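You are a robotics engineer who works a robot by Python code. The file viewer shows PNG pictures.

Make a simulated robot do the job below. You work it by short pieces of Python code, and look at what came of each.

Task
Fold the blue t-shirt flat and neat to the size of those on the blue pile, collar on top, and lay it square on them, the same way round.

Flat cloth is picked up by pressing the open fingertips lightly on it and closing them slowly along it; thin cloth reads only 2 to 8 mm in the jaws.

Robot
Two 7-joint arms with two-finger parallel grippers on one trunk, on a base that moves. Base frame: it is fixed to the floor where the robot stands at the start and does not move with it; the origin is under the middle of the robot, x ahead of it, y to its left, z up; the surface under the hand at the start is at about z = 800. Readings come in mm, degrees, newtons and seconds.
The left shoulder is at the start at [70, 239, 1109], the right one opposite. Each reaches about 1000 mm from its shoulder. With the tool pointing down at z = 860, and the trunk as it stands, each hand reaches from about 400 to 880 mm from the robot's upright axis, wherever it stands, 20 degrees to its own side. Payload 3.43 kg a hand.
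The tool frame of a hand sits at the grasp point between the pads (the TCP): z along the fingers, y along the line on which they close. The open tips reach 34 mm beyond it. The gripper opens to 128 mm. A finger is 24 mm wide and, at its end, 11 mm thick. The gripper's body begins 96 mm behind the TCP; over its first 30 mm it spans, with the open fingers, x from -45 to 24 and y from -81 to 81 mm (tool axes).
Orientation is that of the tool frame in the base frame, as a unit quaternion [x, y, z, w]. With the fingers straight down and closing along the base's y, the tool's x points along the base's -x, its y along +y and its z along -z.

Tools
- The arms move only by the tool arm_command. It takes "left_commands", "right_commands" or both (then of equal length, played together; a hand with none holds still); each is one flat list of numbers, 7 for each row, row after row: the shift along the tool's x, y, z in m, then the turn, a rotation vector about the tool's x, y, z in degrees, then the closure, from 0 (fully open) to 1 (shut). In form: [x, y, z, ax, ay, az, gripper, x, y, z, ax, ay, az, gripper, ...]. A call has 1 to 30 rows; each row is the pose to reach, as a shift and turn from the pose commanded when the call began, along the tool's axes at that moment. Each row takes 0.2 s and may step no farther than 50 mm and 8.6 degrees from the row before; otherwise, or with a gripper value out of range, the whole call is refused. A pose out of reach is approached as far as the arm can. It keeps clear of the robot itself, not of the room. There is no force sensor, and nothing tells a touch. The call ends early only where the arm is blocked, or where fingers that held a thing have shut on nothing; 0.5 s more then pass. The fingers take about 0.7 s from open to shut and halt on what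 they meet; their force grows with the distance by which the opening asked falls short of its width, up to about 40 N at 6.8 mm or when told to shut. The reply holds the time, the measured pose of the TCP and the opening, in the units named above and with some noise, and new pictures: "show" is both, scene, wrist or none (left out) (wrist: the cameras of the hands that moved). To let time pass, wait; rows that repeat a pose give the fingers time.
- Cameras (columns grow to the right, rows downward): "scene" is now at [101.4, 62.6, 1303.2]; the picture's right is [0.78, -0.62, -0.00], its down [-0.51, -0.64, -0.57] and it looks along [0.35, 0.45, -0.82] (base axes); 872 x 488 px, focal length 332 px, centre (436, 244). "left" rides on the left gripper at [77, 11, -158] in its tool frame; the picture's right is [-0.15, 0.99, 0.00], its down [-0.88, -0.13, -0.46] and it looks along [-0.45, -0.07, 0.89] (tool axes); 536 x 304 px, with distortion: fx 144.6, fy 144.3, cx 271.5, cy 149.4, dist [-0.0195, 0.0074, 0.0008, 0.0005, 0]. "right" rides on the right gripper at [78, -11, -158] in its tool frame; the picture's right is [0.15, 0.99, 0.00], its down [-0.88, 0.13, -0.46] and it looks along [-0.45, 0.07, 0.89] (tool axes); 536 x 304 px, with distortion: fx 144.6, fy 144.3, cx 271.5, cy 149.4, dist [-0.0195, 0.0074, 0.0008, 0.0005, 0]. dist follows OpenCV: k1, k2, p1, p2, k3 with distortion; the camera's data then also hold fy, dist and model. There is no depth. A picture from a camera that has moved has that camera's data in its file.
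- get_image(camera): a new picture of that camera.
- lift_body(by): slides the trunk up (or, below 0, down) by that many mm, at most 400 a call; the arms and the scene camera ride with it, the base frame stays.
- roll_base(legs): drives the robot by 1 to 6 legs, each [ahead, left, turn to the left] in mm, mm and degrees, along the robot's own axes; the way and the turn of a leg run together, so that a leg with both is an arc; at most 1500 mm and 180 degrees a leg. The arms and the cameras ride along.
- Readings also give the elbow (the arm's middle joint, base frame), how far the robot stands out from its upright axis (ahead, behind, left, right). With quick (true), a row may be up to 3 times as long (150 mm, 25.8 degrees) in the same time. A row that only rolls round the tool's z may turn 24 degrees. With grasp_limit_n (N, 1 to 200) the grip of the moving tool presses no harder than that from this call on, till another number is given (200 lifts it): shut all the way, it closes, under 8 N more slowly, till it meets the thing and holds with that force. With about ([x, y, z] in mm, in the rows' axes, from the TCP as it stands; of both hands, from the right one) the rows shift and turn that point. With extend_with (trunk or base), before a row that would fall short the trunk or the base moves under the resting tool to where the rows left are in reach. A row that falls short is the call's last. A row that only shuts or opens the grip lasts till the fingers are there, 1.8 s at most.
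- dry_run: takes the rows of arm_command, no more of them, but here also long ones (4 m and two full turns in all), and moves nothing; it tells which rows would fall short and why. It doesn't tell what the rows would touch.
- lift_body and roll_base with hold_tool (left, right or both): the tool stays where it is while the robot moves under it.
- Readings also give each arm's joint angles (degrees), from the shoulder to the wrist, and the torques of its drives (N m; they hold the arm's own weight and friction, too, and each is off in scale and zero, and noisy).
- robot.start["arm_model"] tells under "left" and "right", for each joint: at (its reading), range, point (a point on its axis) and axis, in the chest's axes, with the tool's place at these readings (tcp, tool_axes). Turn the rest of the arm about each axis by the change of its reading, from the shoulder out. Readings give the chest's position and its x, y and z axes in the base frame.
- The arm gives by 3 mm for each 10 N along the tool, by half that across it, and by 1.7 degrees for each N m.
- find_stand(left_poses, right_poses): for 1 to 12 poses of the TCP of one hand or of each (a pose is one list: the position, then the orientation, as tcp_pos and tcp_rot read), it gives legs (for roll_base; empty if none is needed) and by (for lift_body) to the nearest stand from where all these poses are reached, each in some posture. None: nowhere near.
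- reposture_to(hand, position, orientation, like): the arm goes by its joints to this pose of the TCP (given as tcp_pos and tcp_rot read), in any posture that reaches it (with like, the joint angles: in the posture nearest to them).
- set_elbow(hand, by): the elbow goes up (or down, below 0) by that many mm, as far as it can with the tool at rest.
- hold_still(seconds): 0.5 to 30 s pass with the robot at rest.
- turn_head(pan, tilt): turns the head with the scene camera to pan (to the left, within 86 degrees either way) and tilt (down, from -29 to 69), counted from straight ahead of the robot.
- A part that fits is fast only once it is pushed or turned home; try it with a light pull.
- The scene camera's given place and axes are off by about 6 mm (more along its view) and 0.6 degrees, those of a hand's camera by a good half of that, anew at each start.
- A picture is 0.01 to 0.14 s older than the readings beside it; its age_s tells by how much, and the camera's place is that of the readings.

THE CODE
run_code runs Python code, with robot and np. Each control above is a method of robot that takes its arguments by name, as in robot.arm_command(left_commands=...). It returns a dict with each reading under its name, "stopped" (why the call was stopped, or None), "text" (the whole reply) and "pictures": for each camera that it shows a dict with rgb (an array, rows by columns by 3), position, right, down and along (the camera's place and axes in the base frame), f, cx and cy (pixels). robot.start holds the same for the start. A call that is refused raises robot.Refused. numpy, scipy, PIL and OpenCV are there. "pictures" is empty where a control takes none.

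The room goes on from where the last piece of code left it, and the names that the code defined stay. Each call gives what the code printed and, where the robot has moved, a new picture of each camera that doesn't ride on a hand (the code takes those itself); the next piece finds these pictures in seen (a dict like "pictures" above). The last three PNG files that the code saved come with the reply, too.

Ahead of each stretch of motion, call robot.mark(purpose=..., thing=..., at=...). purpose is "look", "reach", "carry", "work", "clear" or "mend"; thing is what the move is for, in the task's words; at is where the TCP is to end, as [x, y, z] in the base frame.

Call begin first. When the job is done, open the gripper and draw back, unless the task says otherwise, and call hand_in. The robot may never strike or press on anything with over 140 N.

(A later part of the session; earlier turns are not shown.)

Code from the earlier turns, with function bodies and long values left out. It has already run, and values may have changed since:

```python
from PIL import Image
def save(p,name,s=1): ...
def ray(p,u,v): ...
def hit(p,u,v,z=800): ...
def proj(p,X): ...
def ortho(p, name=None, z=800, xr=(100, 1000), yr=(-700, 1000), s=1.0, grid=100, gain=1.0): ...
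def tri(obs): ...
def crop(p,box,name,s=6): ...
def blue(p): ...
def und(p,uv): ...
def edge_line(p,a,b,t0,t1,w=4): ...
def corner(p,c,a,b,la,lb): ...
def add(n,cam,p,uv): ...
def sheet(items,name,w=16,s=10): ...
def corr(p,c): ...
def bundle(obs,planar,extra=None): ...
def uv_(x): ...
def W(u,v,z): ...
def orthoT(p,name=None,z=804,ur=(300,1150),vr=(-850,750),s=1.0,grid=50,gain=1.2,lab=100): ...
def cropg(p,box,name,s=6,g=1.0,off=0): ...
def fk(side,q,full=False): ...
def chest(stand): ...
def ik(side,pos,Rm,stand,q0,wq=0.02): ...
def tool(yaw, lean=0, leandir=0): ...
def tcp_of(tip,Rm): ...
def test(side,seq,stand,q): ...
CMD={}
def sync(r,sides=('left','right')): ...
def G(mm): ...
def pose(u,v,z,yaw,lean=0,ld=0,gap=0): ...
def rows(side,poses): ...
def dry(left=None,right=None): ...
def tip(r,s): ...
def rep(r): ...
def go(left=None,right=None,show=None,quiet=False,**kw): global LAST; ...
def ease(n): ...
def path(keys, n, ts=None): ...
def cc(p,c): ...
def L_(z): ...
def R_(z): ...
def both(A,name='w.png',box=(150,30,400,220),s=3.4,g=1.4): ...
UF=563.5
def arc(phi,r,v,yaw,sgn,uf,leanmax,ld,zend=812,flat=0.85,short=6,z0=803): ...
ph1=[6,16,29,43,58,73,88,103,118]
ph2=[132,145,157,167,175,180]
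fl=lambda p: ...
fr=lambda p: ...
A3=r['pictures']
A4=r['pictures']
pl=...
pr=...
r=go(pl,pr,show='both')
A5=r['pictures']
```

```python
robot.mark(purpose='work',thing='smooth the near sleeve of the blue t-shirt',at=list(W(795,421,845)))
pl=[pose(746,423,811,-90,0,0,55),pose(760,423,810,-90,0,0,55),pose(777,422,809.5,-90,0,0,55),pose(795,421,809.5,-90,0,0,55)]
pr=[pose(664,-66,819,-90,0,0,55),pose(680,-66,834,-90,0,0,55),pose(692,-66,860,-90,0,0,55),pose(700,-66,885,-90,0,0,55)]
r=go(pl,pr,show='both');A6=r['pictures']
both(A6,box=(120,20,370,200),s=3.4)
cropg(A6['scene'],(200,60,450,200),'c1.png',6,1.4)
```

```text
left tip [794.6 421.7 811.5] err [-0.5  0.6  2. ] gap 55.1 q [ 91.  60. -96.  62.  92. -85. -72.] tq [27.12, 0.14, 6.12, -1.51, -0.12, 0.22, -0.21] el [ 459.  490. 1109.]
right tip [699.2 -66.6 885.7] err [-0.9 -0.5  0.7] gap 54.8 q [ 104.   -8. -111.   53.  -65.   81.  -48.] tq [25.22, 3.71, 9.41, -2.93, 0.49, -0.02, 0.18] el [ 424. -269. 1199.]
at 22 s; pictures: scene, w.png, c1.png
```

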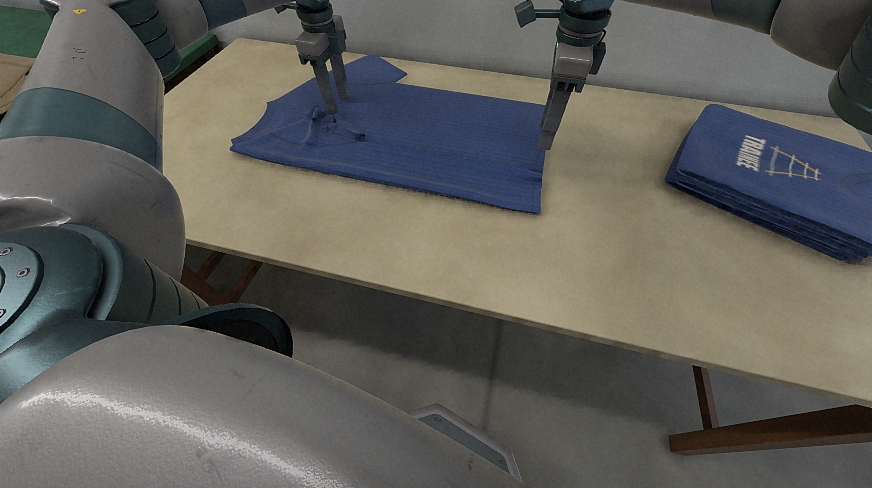

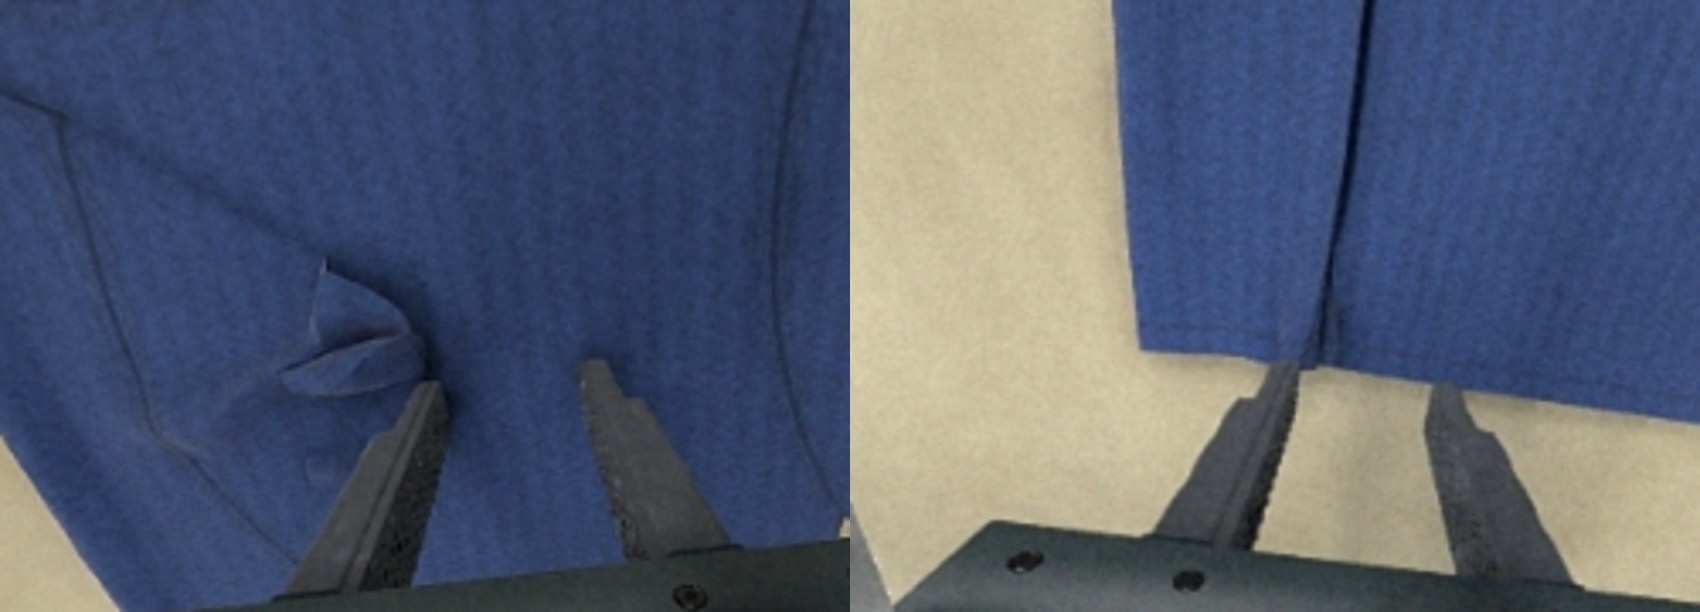

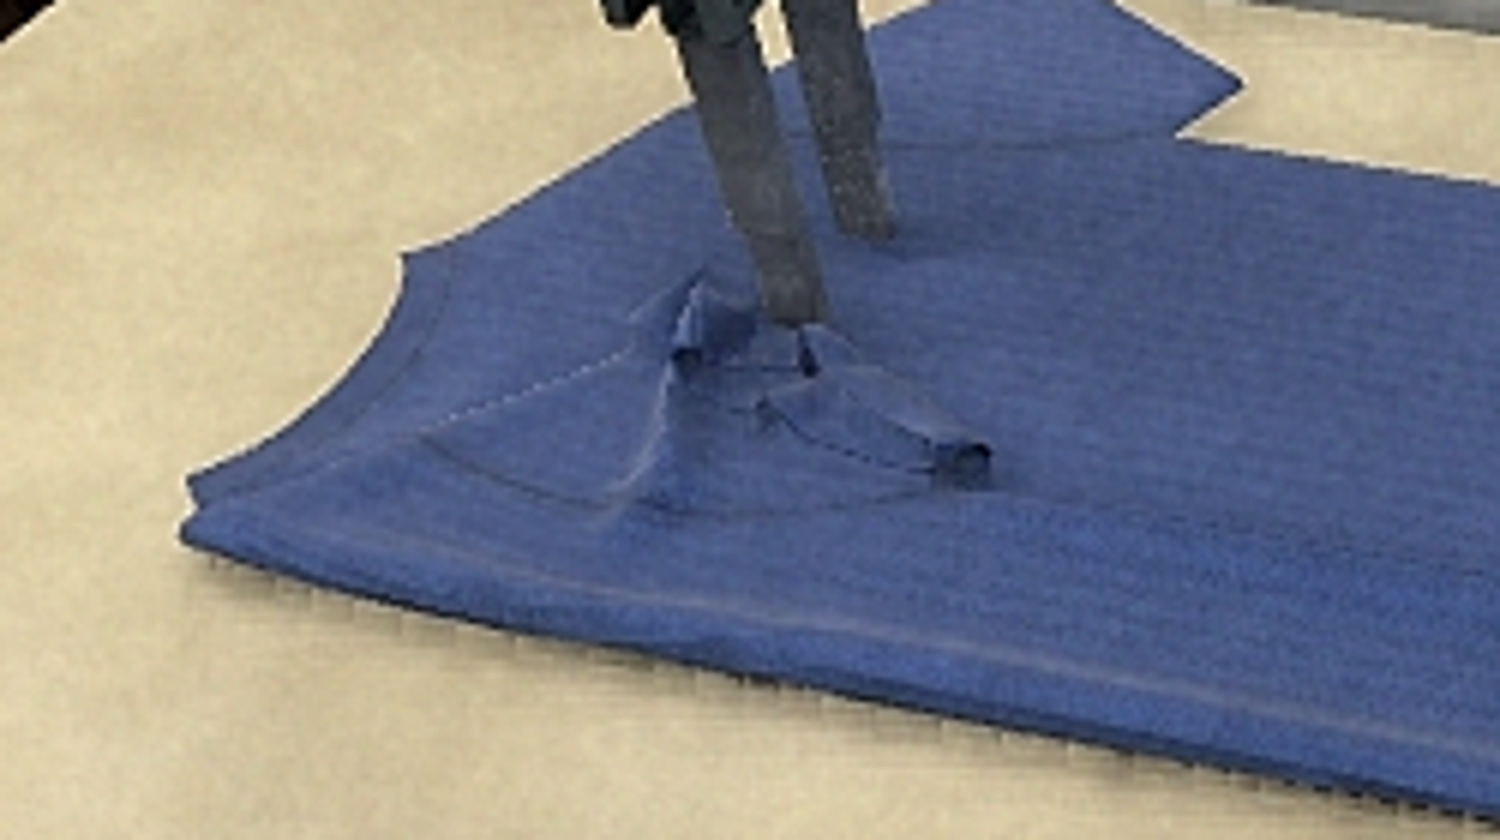

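```python
robot.mark(purpose='work',thing='smooth the near sleeve of the blue t-shirt',at=list(W(850,428,845)))
pl=[pose(806,422,808,-90,0,0,55),pose(822,424,807,-90,0,0,55),pose(838,427,806.5,-90,0,0,55),pose(850,429,806.5,-90,0,0,55)]
r=go(pl,None,show='both');A7=r['pictures']
cropg(A7['left'],(120,20,370,200),'w.png',5,1.5)
cropg(A7['scene'],(200,60,450,200),'c1.png',6,1.4)
```

```text
left tip [849.7 429.3 808.8] err [-0.4  0.2  2.3] gap 55.1 q [ 89.  49. -94.  38.  93. -86. -85.] tq [32.31, 1.7, 4.38, -1.1, -0.11, 0.1, -0.13] el [ 505.  423. 1102.]
right tip [699.3 -66.8 885.5] err [-0.7 -0.8  0.5] gap 54.8 q [ 104.   -8. -111.   54.  -65.   81.  -48.] tq [24.52, 3.22, 9.56, -3.39, 0.61, 0.12, 0.09] el [ 424. -269. 1199.]
at 24 s; pictures: scene, w.png, c1.png
```

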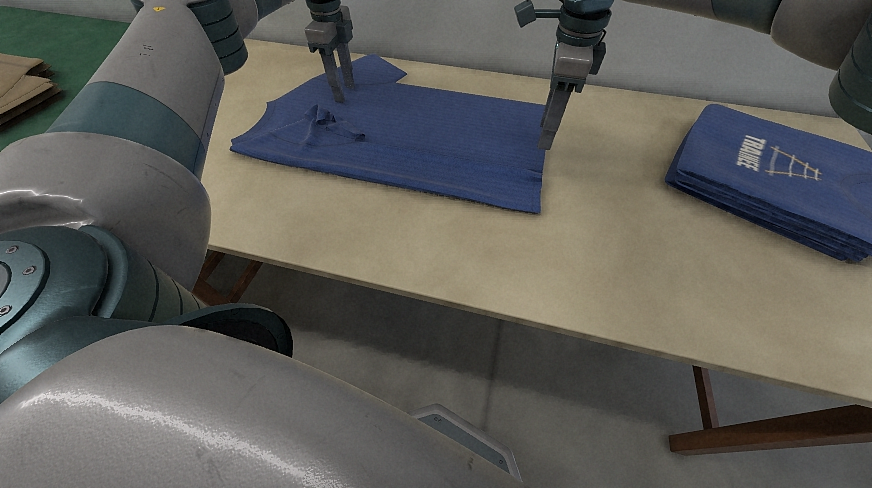

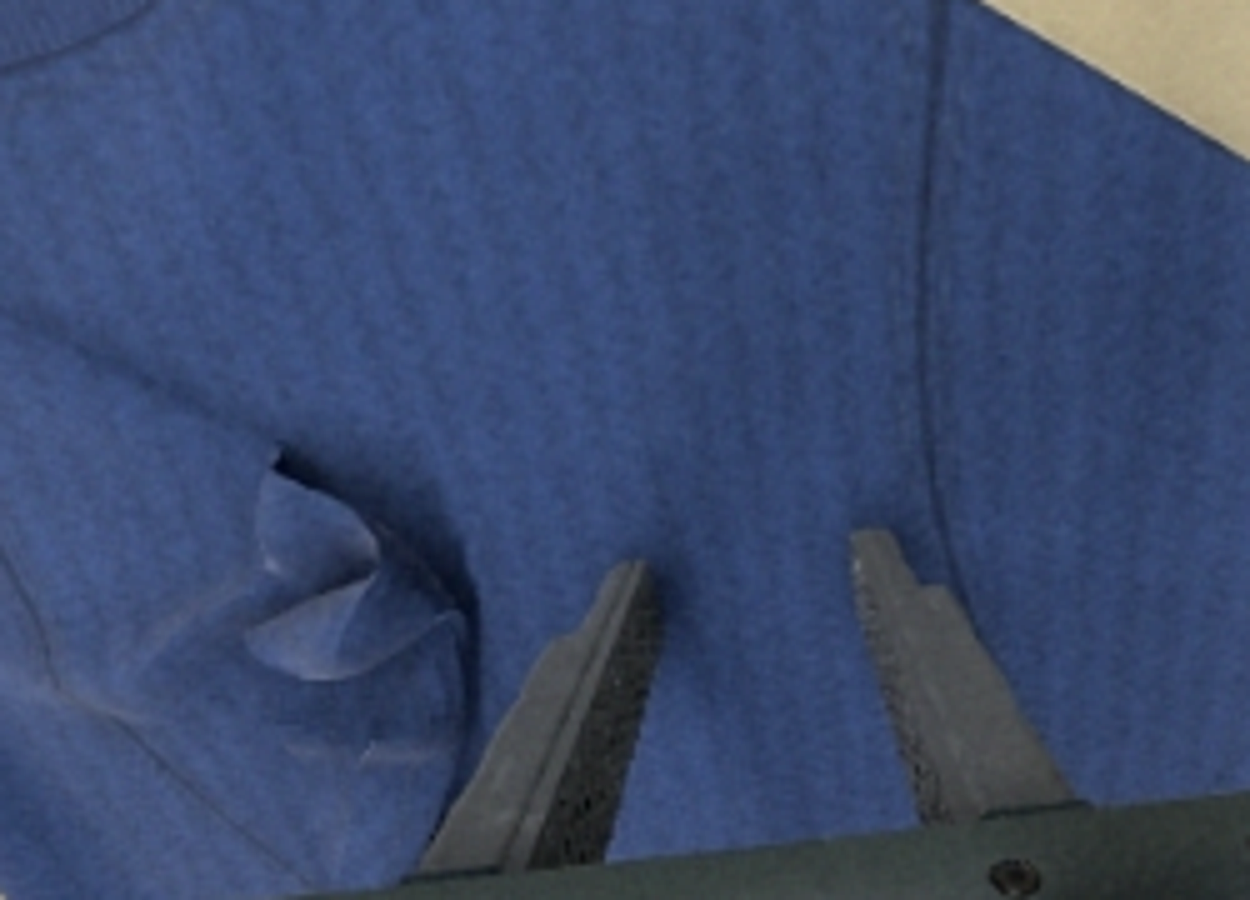

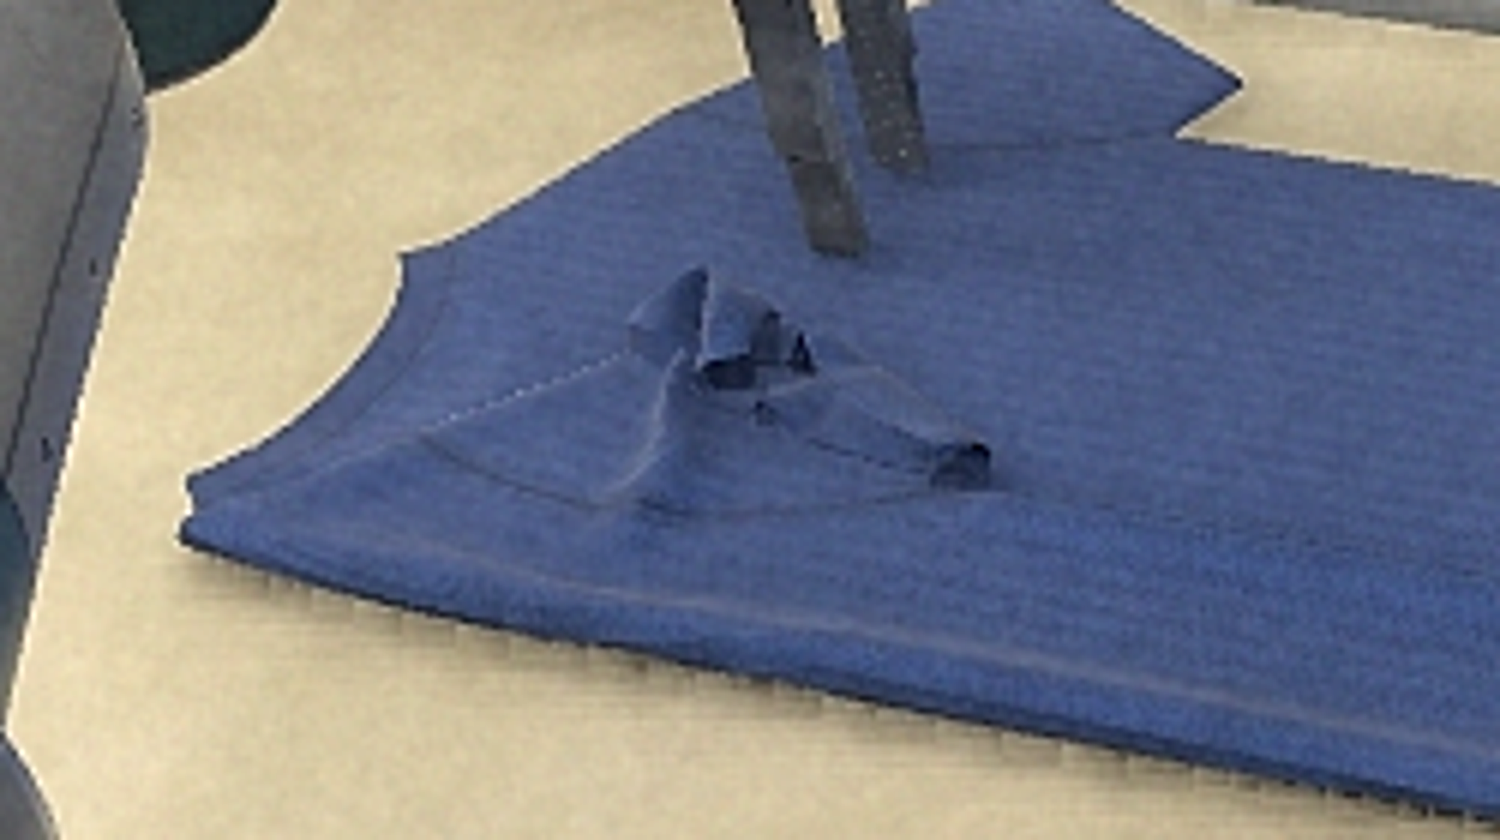

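```python
a=orthoT(cc(A7['left'],'left'),z=812,ur=(560,860),vr=(280,560),s=3,grid=20,lab=20,gain=1.7);b=orthoT(cc(A7['scene'],'scene'),z=812,ur=(560,860),vr=(280,560),s=3,grid=20,lab=20,gain=1.6)
Image.fromarray(np.hstack([a,b])).save('o1.png')
Lp=cc(A7['left'],'left');Sp=cc(A7['scene'],'scene')
def tl(a,b):
    Xx,e=tri([(Lp,120+a[0]/5-.5,20+a[1]/5-.5),(Sp,200+b[0]/6-.5,60+b[1]/6-.5)]);print(uv_(Xx).round(),e)
tl((378,560),(705,268));tl((247,635),(703,362));tl((280,445),(630,325));tl((450,612),(778,318));tl((55,685),(610,510))
```

```text
[761. 458. 831.] [array([-0.1, -0. ]), array([ 0., -0.])]
[713. 440. 824.] [array([1. , 0.6]), array([-0.6,  0. ])]
[739. 486. 815.] [array([0.5, 0.4]), array([-0.3, -0. ])]
[763. 434. 811.] [array([0.3, 0.2]), array([-0.2,  0. ])]
[636. 435. 814.] [array([-4. , -1.8]), array([2.5, 0.1])]
at 24 s; pictures: o1.png
```

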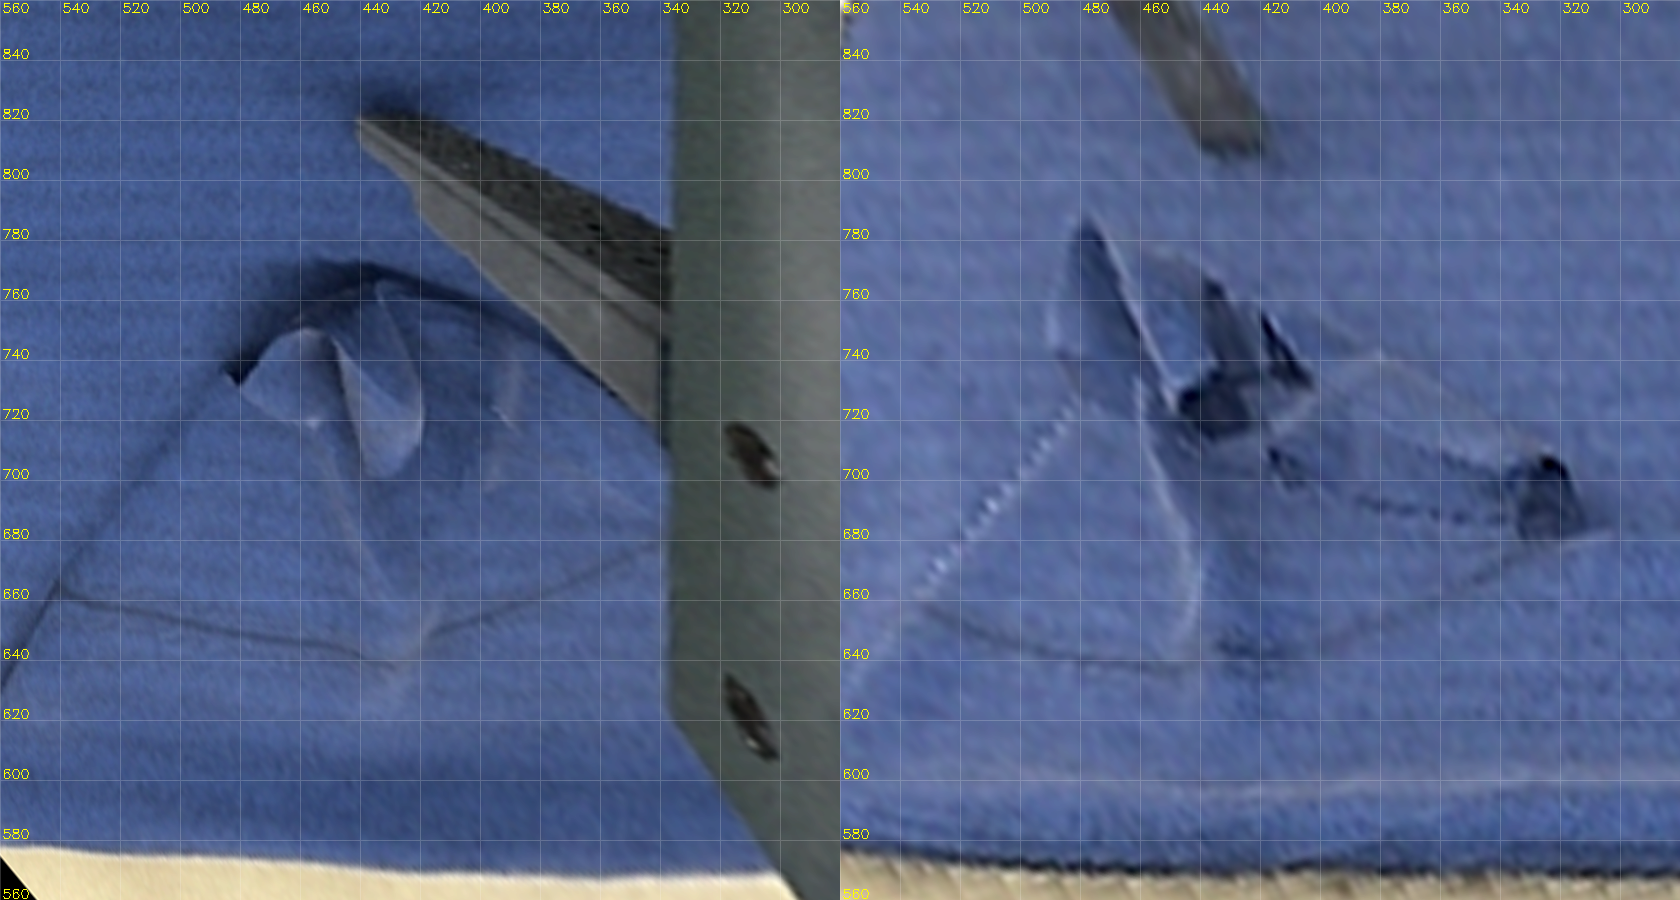

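```python
keys=[CMD['left'],pose(825,434,845,-65,3,180,50),pose(740,443,858,0,13,180,42),pose(722,442,835,15,15,180,40)]
pl=path(keys,17)
dry(left=pl+[pose(724,442,813,15,15,180,40),pose(760,442,850,10,0,0,0),pose(802,442,818,0,15,0,0)])
robot.mark(purpose='mend',thing='turned-back tip of the near sleeve',at=list(pose(724,442,813,15,15,180)[0]))
r=go(pl,None,show='both');A8=r['pictures']
def mark_tips(p,side,r,z=None,gap=None):
    im=p['rgb'].copy();return im
cropg(A8['left'],(150,40,400,220),'w.png',5,1.5)
cropg(A8['scene'],(200,60,450,200),'c1.png',6,1.4)
```

```text
left hand would fall short: row 20 (row 20: the arm is stretched; short by 4.0 mm and 1.0 degrees; no clear posture reaches the last pose from here; it does with the base 100.0 mm ahead and 0.0 to the left; it does with the tool turned by [4.0, -14.0, 0.0] degrees about the base axes; with extend_with the robot looks for a place from which the rows are in reach)
left tip [720.7 442.2 837.4] err [-1.3  0.1  2.4] gap 40.2 q [ 93.  80. -94.  96.  82. -76.  47.] tq [18.58, -0.58, 7.32, -0.96, -0.2, 0.3, -0.2] el [ 341.  587. 1110.]
right tip [699.2 -66.7 885.5] err [-0.8 -0.7  0.5] gap 54.8 q [ 104.   -8. -111.   53.  -65.   81.  -48.] tq [25.26, 3.51, 8.87, -3.33, 0.35, -0.06, 0.18] el [ 424. -268. 1198.]
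at 29 s; pictures: scene, w.png, c1.png
```

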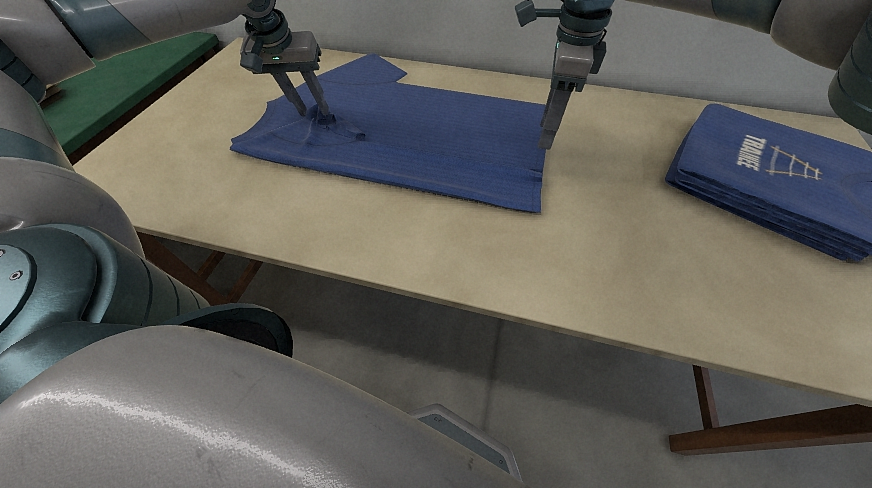

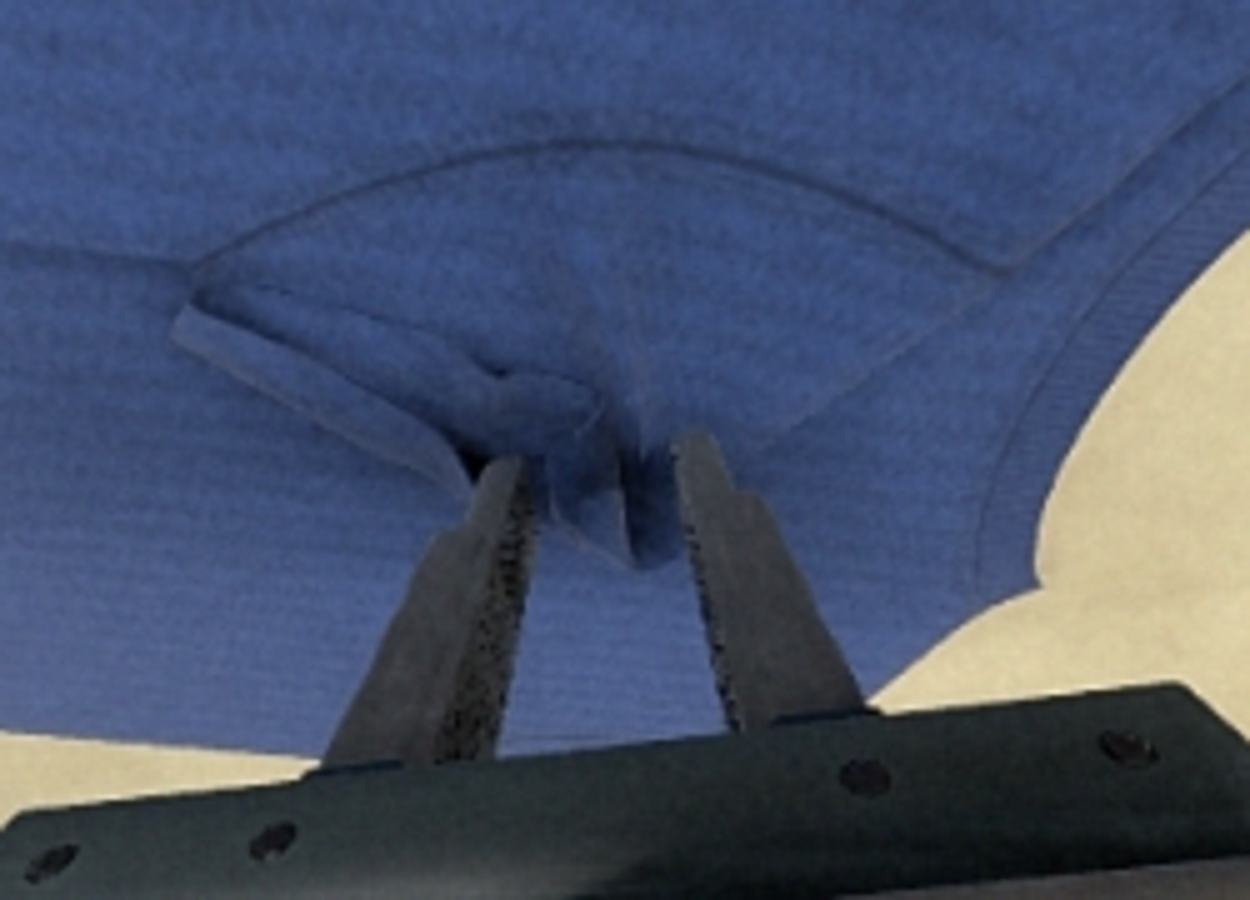

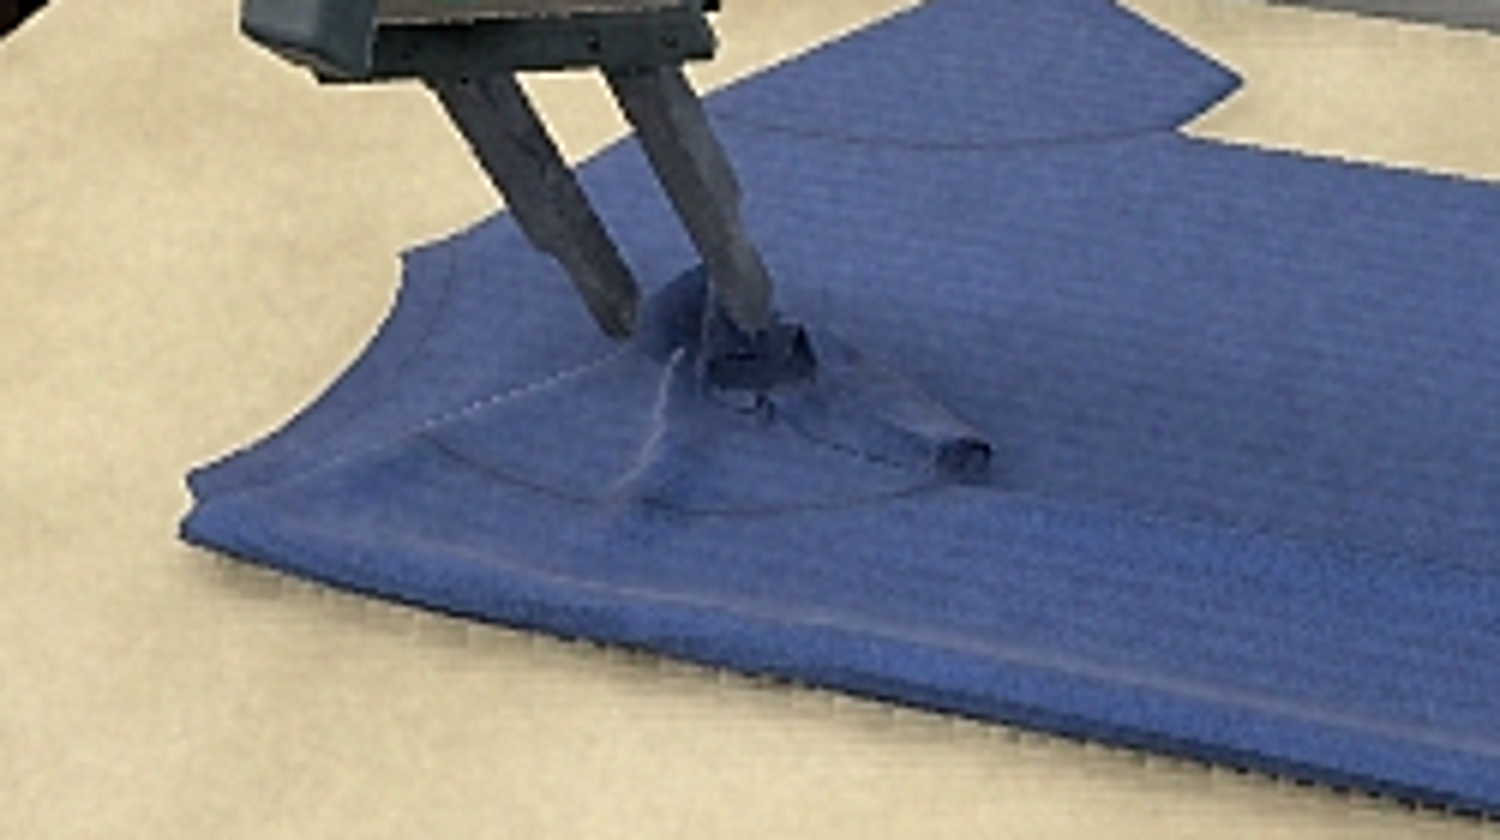

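```python
L8=cc(A8['left'],'left')
def t3(a,b,c):
    o=[]
    if a: o.append((Lp,120+a[0]/5-.5,20+a[1]/5-.5))
    if b: o.append((Sp,200+b[0]/6-.5,60+b[1]/6-.5))
    if c: o.append((L8,150+c[0]/5-.5,40+c[1]/5-.5))
    Xx,e=tri(o);print(uv_(Xx).round(),e)
t3((247,635),(703,362),(602,397))
t3((378,560),(705,268),(632,565))
t3((450,612),(778,318),(552,515))
t3((265,568),(680,350),(650,400))
t3(None,(985,448),(175,340))
t3(None,(425,435),(1005,272))
a=orthoT(L8,z=812,ur=(620,820),vr=(360,520),s=5,grid=20,lab=20,gain=2.0);b=orthoT(Lp,z=812,ur=(620,820),vr=(360,520),s=5,grid=20,lab=20,gain=2.0)
Image.fromarray(np.hstack([a,b])).save('o1.png')
```

```text
[709. 438. 821.] [array([-0.5,  1.2]), array([-0.7,  2.2]), array([-0.1,  3.5])]
[759. 456. 830.] [array([-0.1,  1.2]), array([0.6, 0.6]), array([1.4, 0.7])]
[761. 430. 810.] [array([-0.3,  2.3]), array([0.8, 1.4]), array([2.6, 1.6])]
[716. 454. 815.] [array([-1.4,  1.9]), array([-0.6,  3.7]), array([0. , 5.8])]
[701. 318. 817.] [array([ 0.1, -0.2]), array([ 0.1, -0.3])]
[661. 537. 810.] [array([-1.5, -0. ]), array([-2.6,  0.8])]
at 29 s; pictures: o1.png
```

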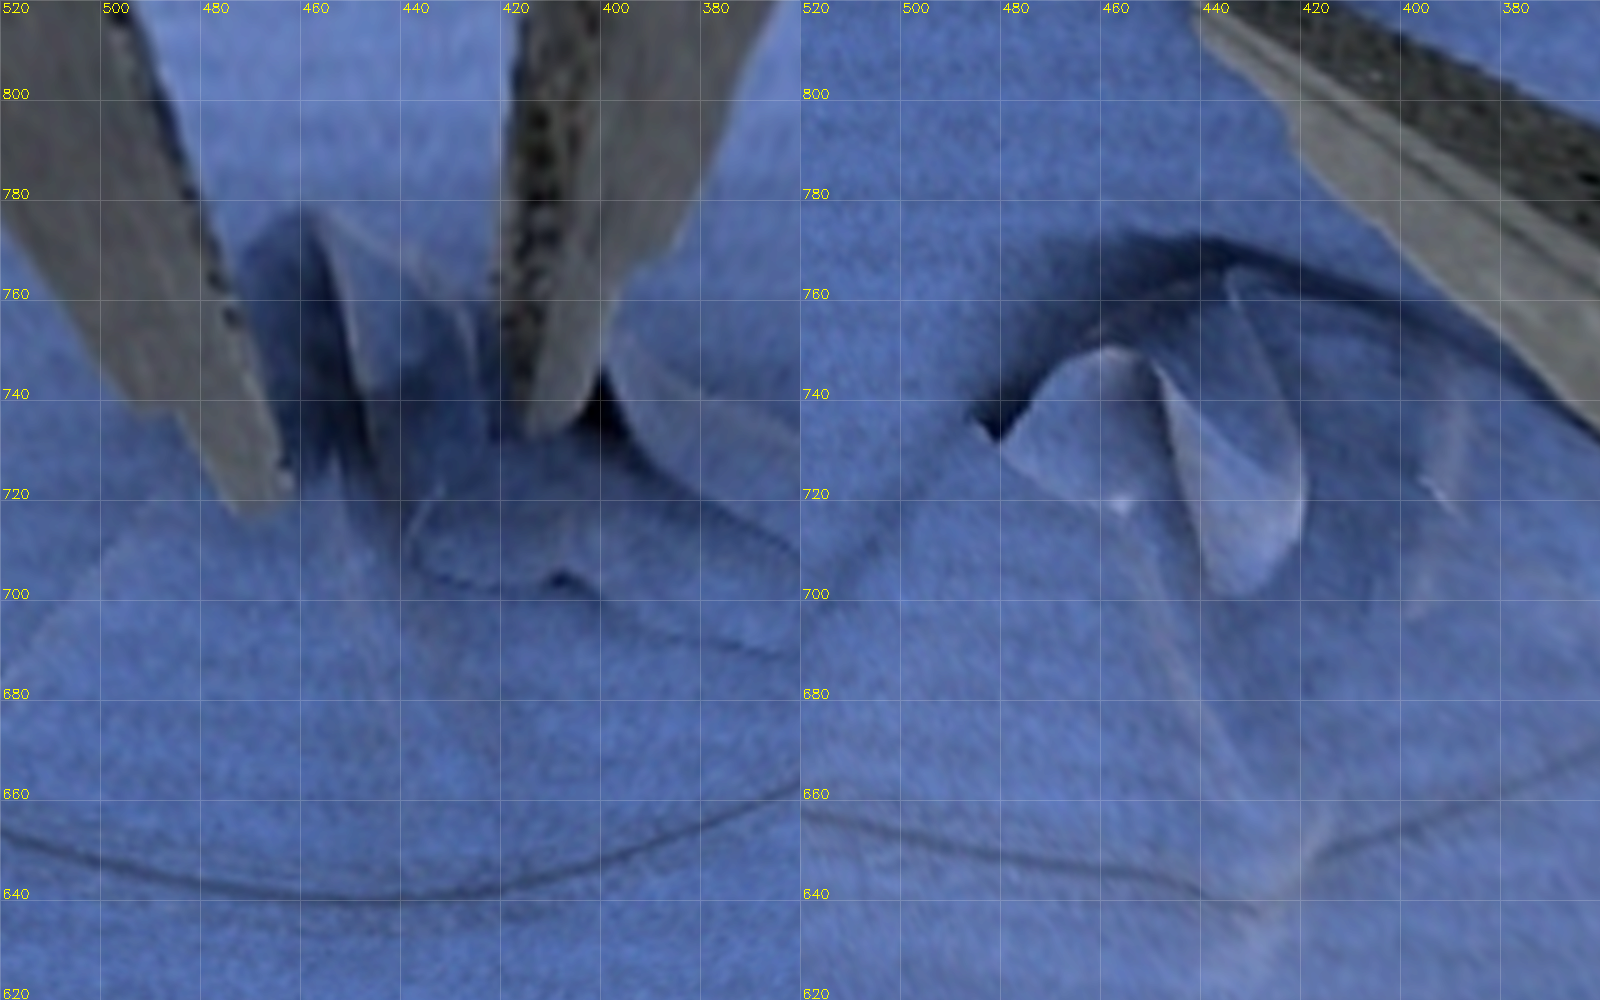

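```python
robot.mark(purpose='mend',thing='turned-back tip of the near sleeve',at=list(pose(722,438,811,15,12,180)[0]))
pl=[pose(722,434,824,15,14,180,36),pose(722,432,812,15,12,180,36),pose(722,432,811,15,12,180,30),pose(722,434,811,15,12,180,20),pose(722,436,811,15,12,180,10),pose(722,438,811,15,12,180,0),pose(722,438,811,15,12,180,0)]
r=go(pl,None,show='both');A9=r['pictures']
cropg(A9['left'],(150,40,400,220),'w.png',5,1.5)
cropg(A9['scene'],(200,60,450,200),'c1.png',6,1.4)
```

```text
left tip [721.3 438.3 813.1] err [-0.7  0.4  2.1] gap 3.2 q [ 91.  78. -96.  93.  84. -75.  46.] tq [19.28, 0.78, 7.45, -1.18, -0.06, 0.24, -0.2] el [ 354.  579. 1109.]
right tip [699.2 -66.8 885.6] err [-0.8 -0.8  0.6] gap 54.8 q [ 104.   -8. -111.   53.  -65.   80.  -48.] tq [23.89, 2.9, 8.53, -4.36, 0.68, -0.1, 0.05] el [ 424. -269. 1199.]
at 31 s; pictures: scene, w.png, c1.png
```

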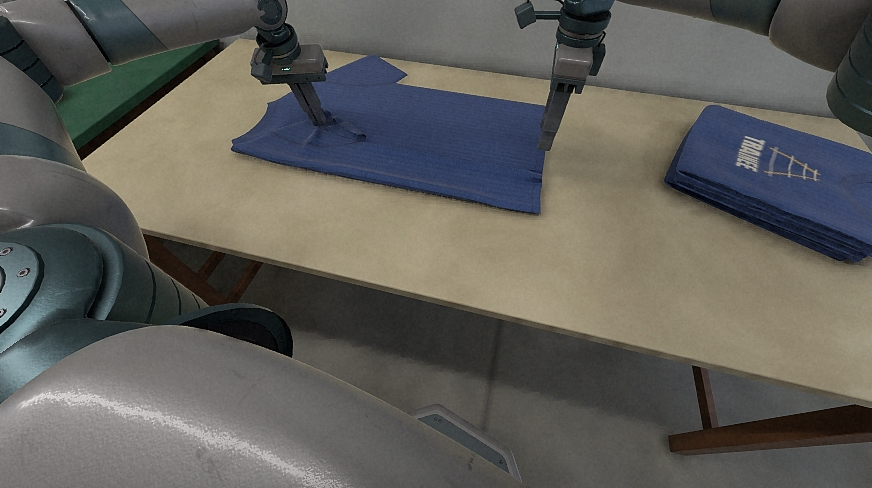

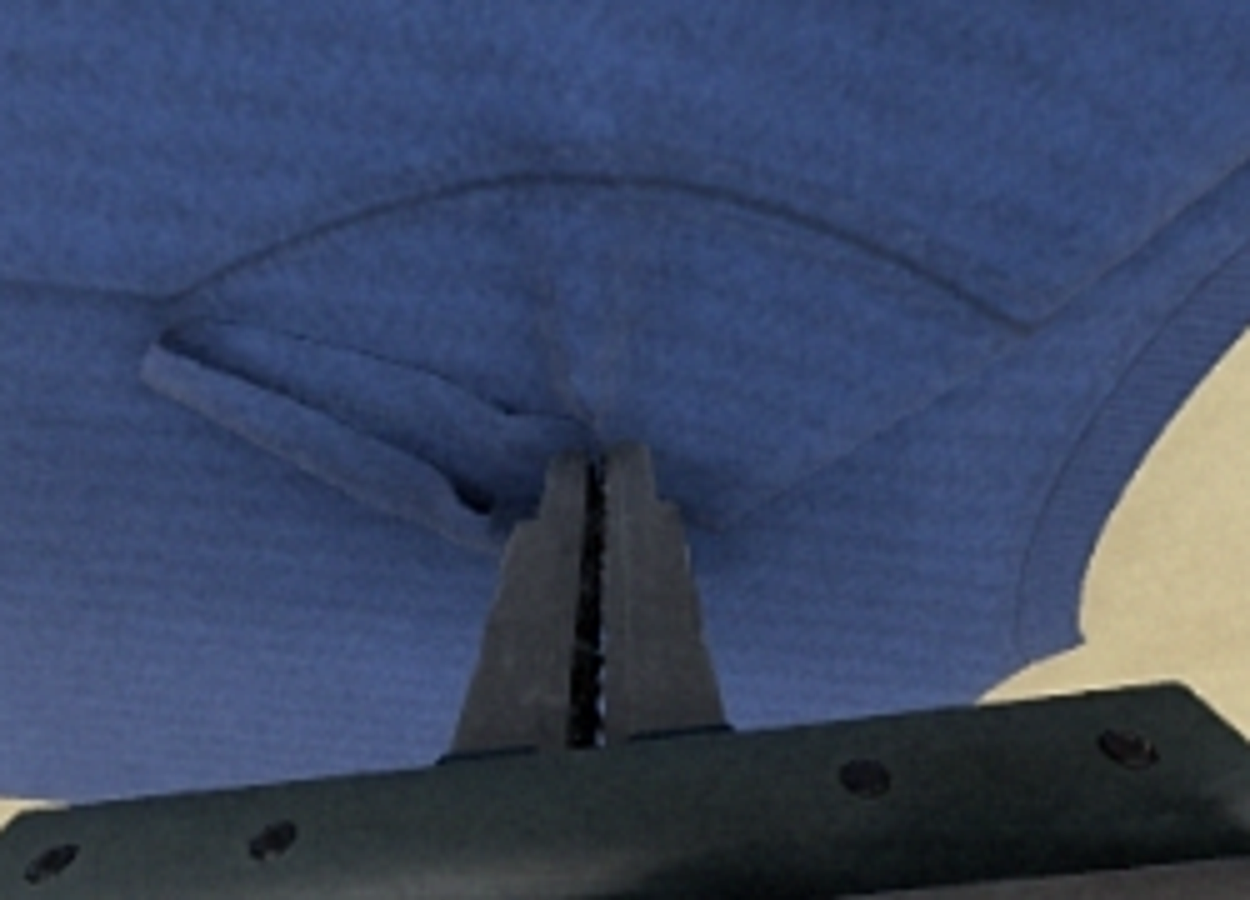

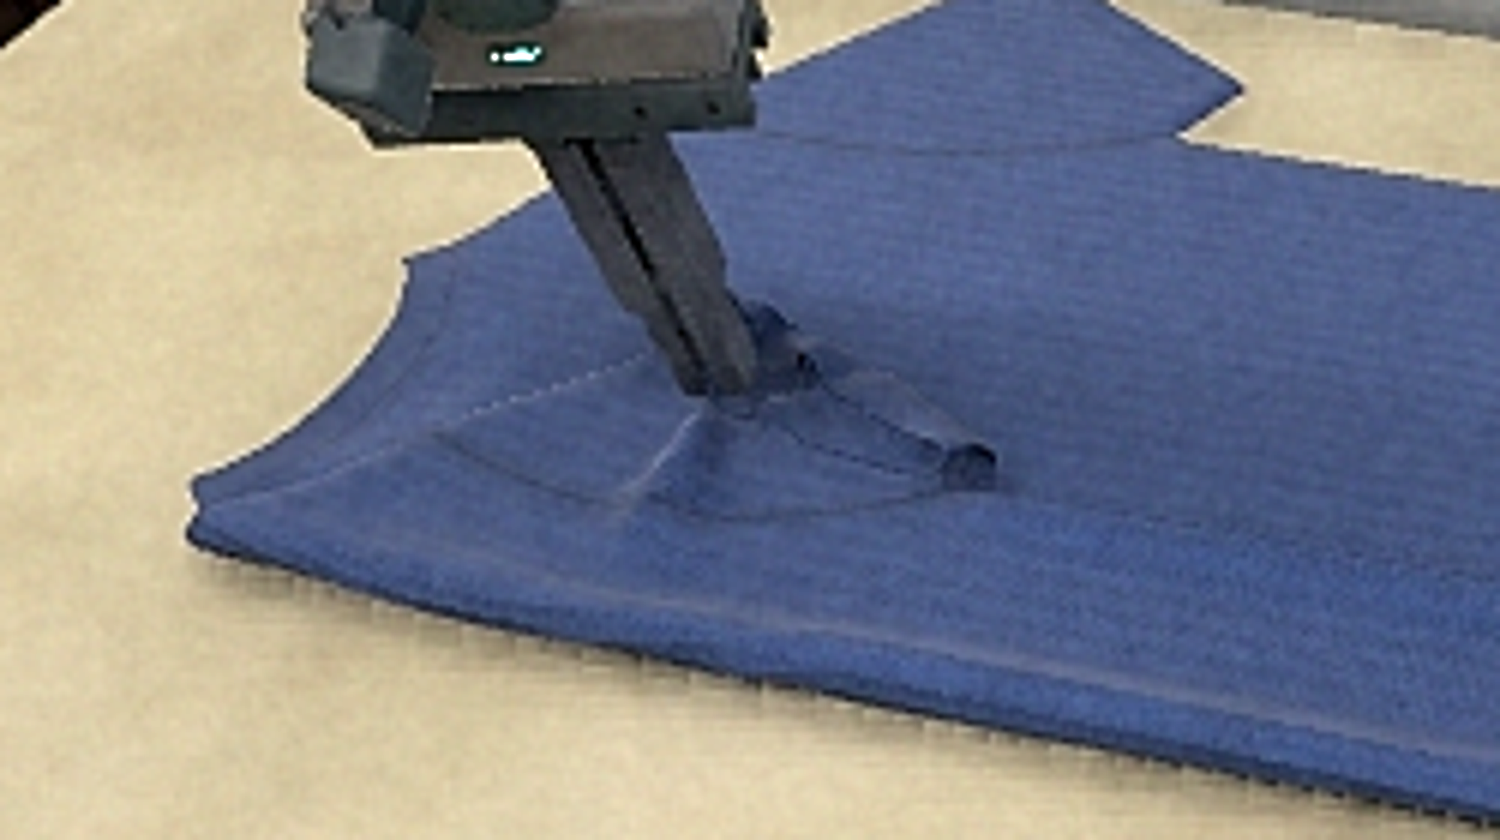

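```python
robot.mark(purpose='mend',thing='turned-back tip of the near sleeve',at=list(pose(795,440,816,5,10,0)[0]))
pl=[pose(723,438,820,14,10,180,0),pose(727,438,834,13,6,180,0),pose(735,438,846,11,2,180,0)]
r=go(pl,None,show='both');A10=r['pictures']
cropg(A10['left'],(150,40,400,220),'w.png',5,1.5)
cropg(A10['scene'],(200,60,450,200),'c1.png',6,1.4)
```

```text
left tip [734.2 438.7 848.9] err [-0.9  0.6  2.9] gap 3.2 q [ 94.  71. -94.  80.  90. -88.  36.] tq [23.14, -1.31, 6.87, -1.34, 0.09, 0.09, -0.2] el [ 400.  548. 1120.]
right tip [699.1 -66.6 885.7] err [-1.  -0.5  0.7] gap 54.8 q [ 104.   -8. -111.   54.  -65.   80.  -48.] tq [24.32, 3.79, 9.3, -3.19, 0.54, 0.0, 0.13] el [ 424. -269. 1200.]
at 33 s; pictures: scene, w.png, c1.png
```

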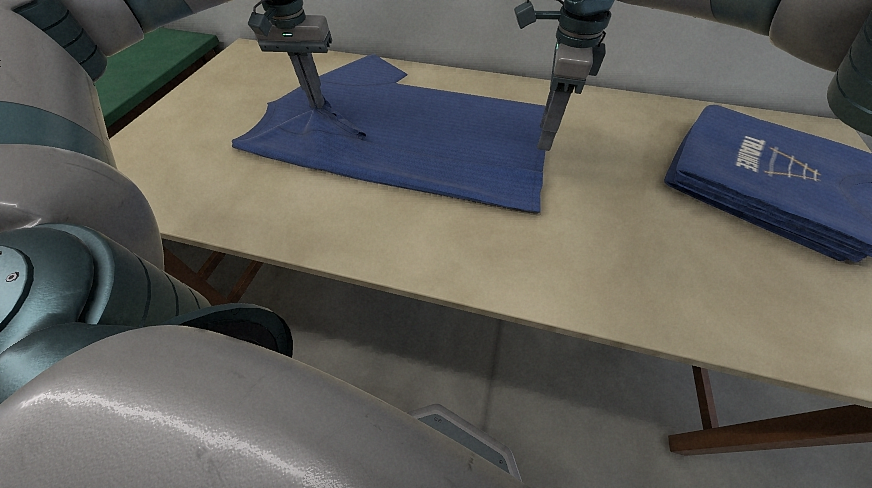

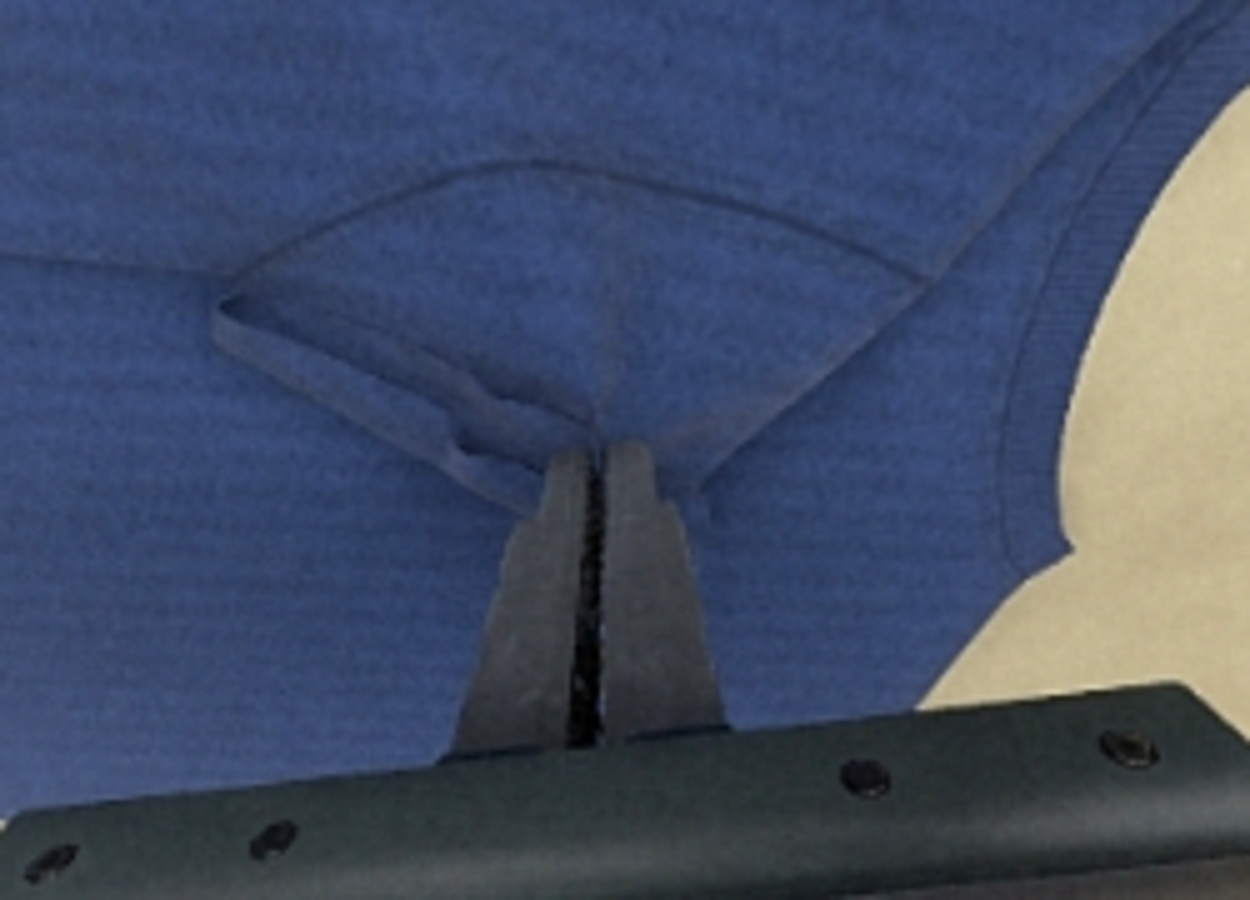

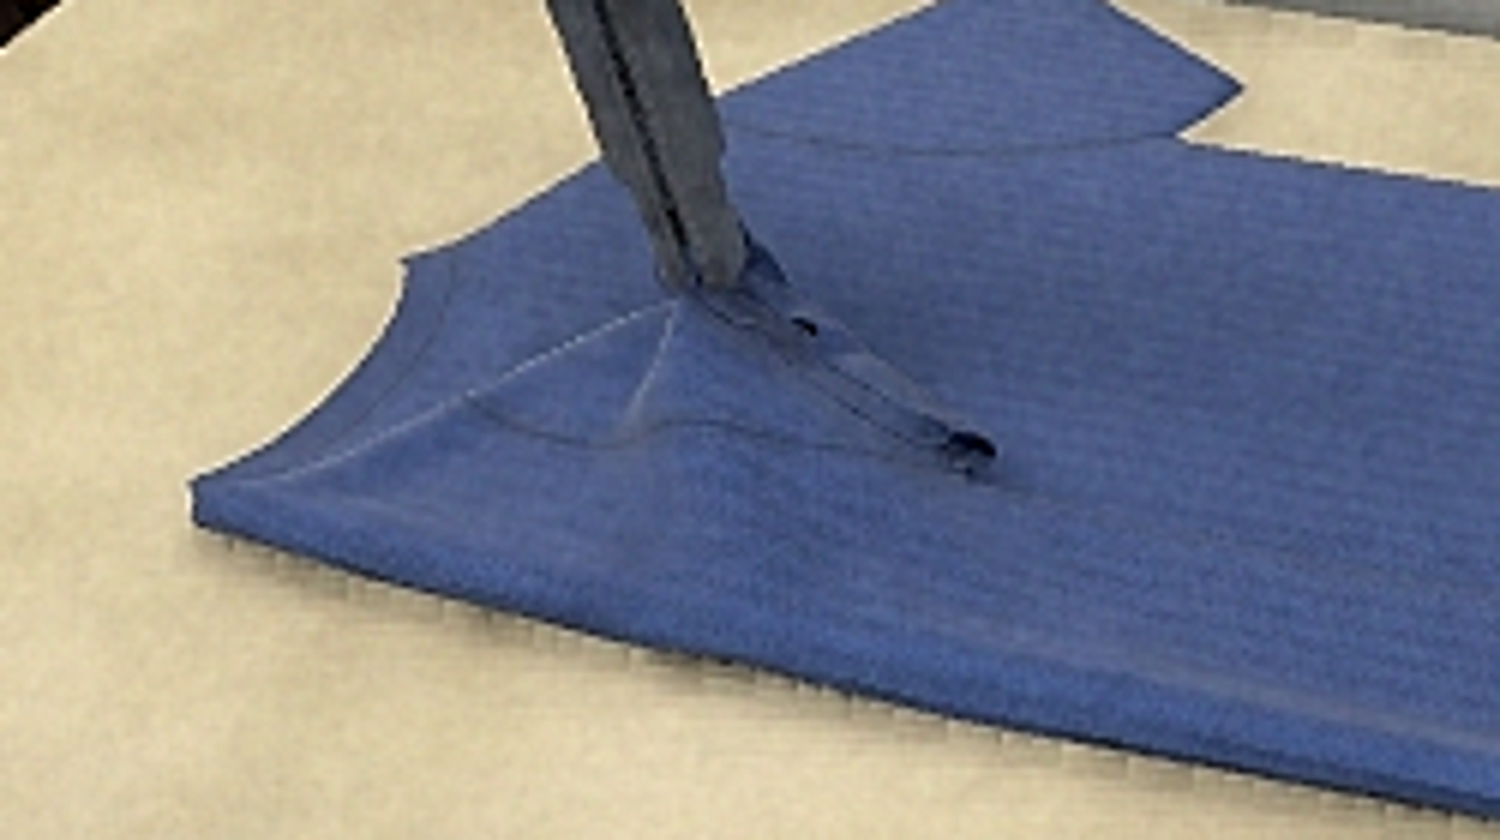

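```python
robot.mark(purpose='mend',thing='near sleeve of the blue t-shirt',at=list(pose(712,445,814,12,8,180)[0]))
pl=[pose(722,440,858,11,3,180,0),pose(702,442,870,11,4,180,0),pose(684,444,875,11,5,180,0),pose(688,445,862,11,6,180,0),pose(698,445,845,12,7,180,0),pose(707,445,827,12,8,180,0),pose(712,445,814,12,8,180,0)]
r=go(pl,None,show='both');A11=r['pictures']
cropg(A11['left'],(150,40,400,220),'w.png',5,1.5)
orthoT(cc(A11['scene'],'scene'),'o1.png',z=805,ur=(500,1000),vr=(-150,700),s=1.8,lab=50,gain=1.4)
```

```text
left tip [711.4 445.9 816.7] err [-0.7  0.8  2.7] gap 3.2 q [ 94.  78. -98.  91.  86. -79.  41.] tq [18.39, -0.77, 7.08, -0.43, -0.2, 0.33, -0.14] el [ 359.  577. 1112.]
right tip [699.3 -66.8 885.7] err [-0.7 -0.8  0.7] gap 54.8 q [ 104.   -8. -111.   53.  -65.   80.  -48.] tq [23.82, 3.32, 8.97, -3.33, 0.41, 0.01, 0.2] el [ 423. -268. 1200.]
at 34 s; pictures: scene, w.png, o1.png
```

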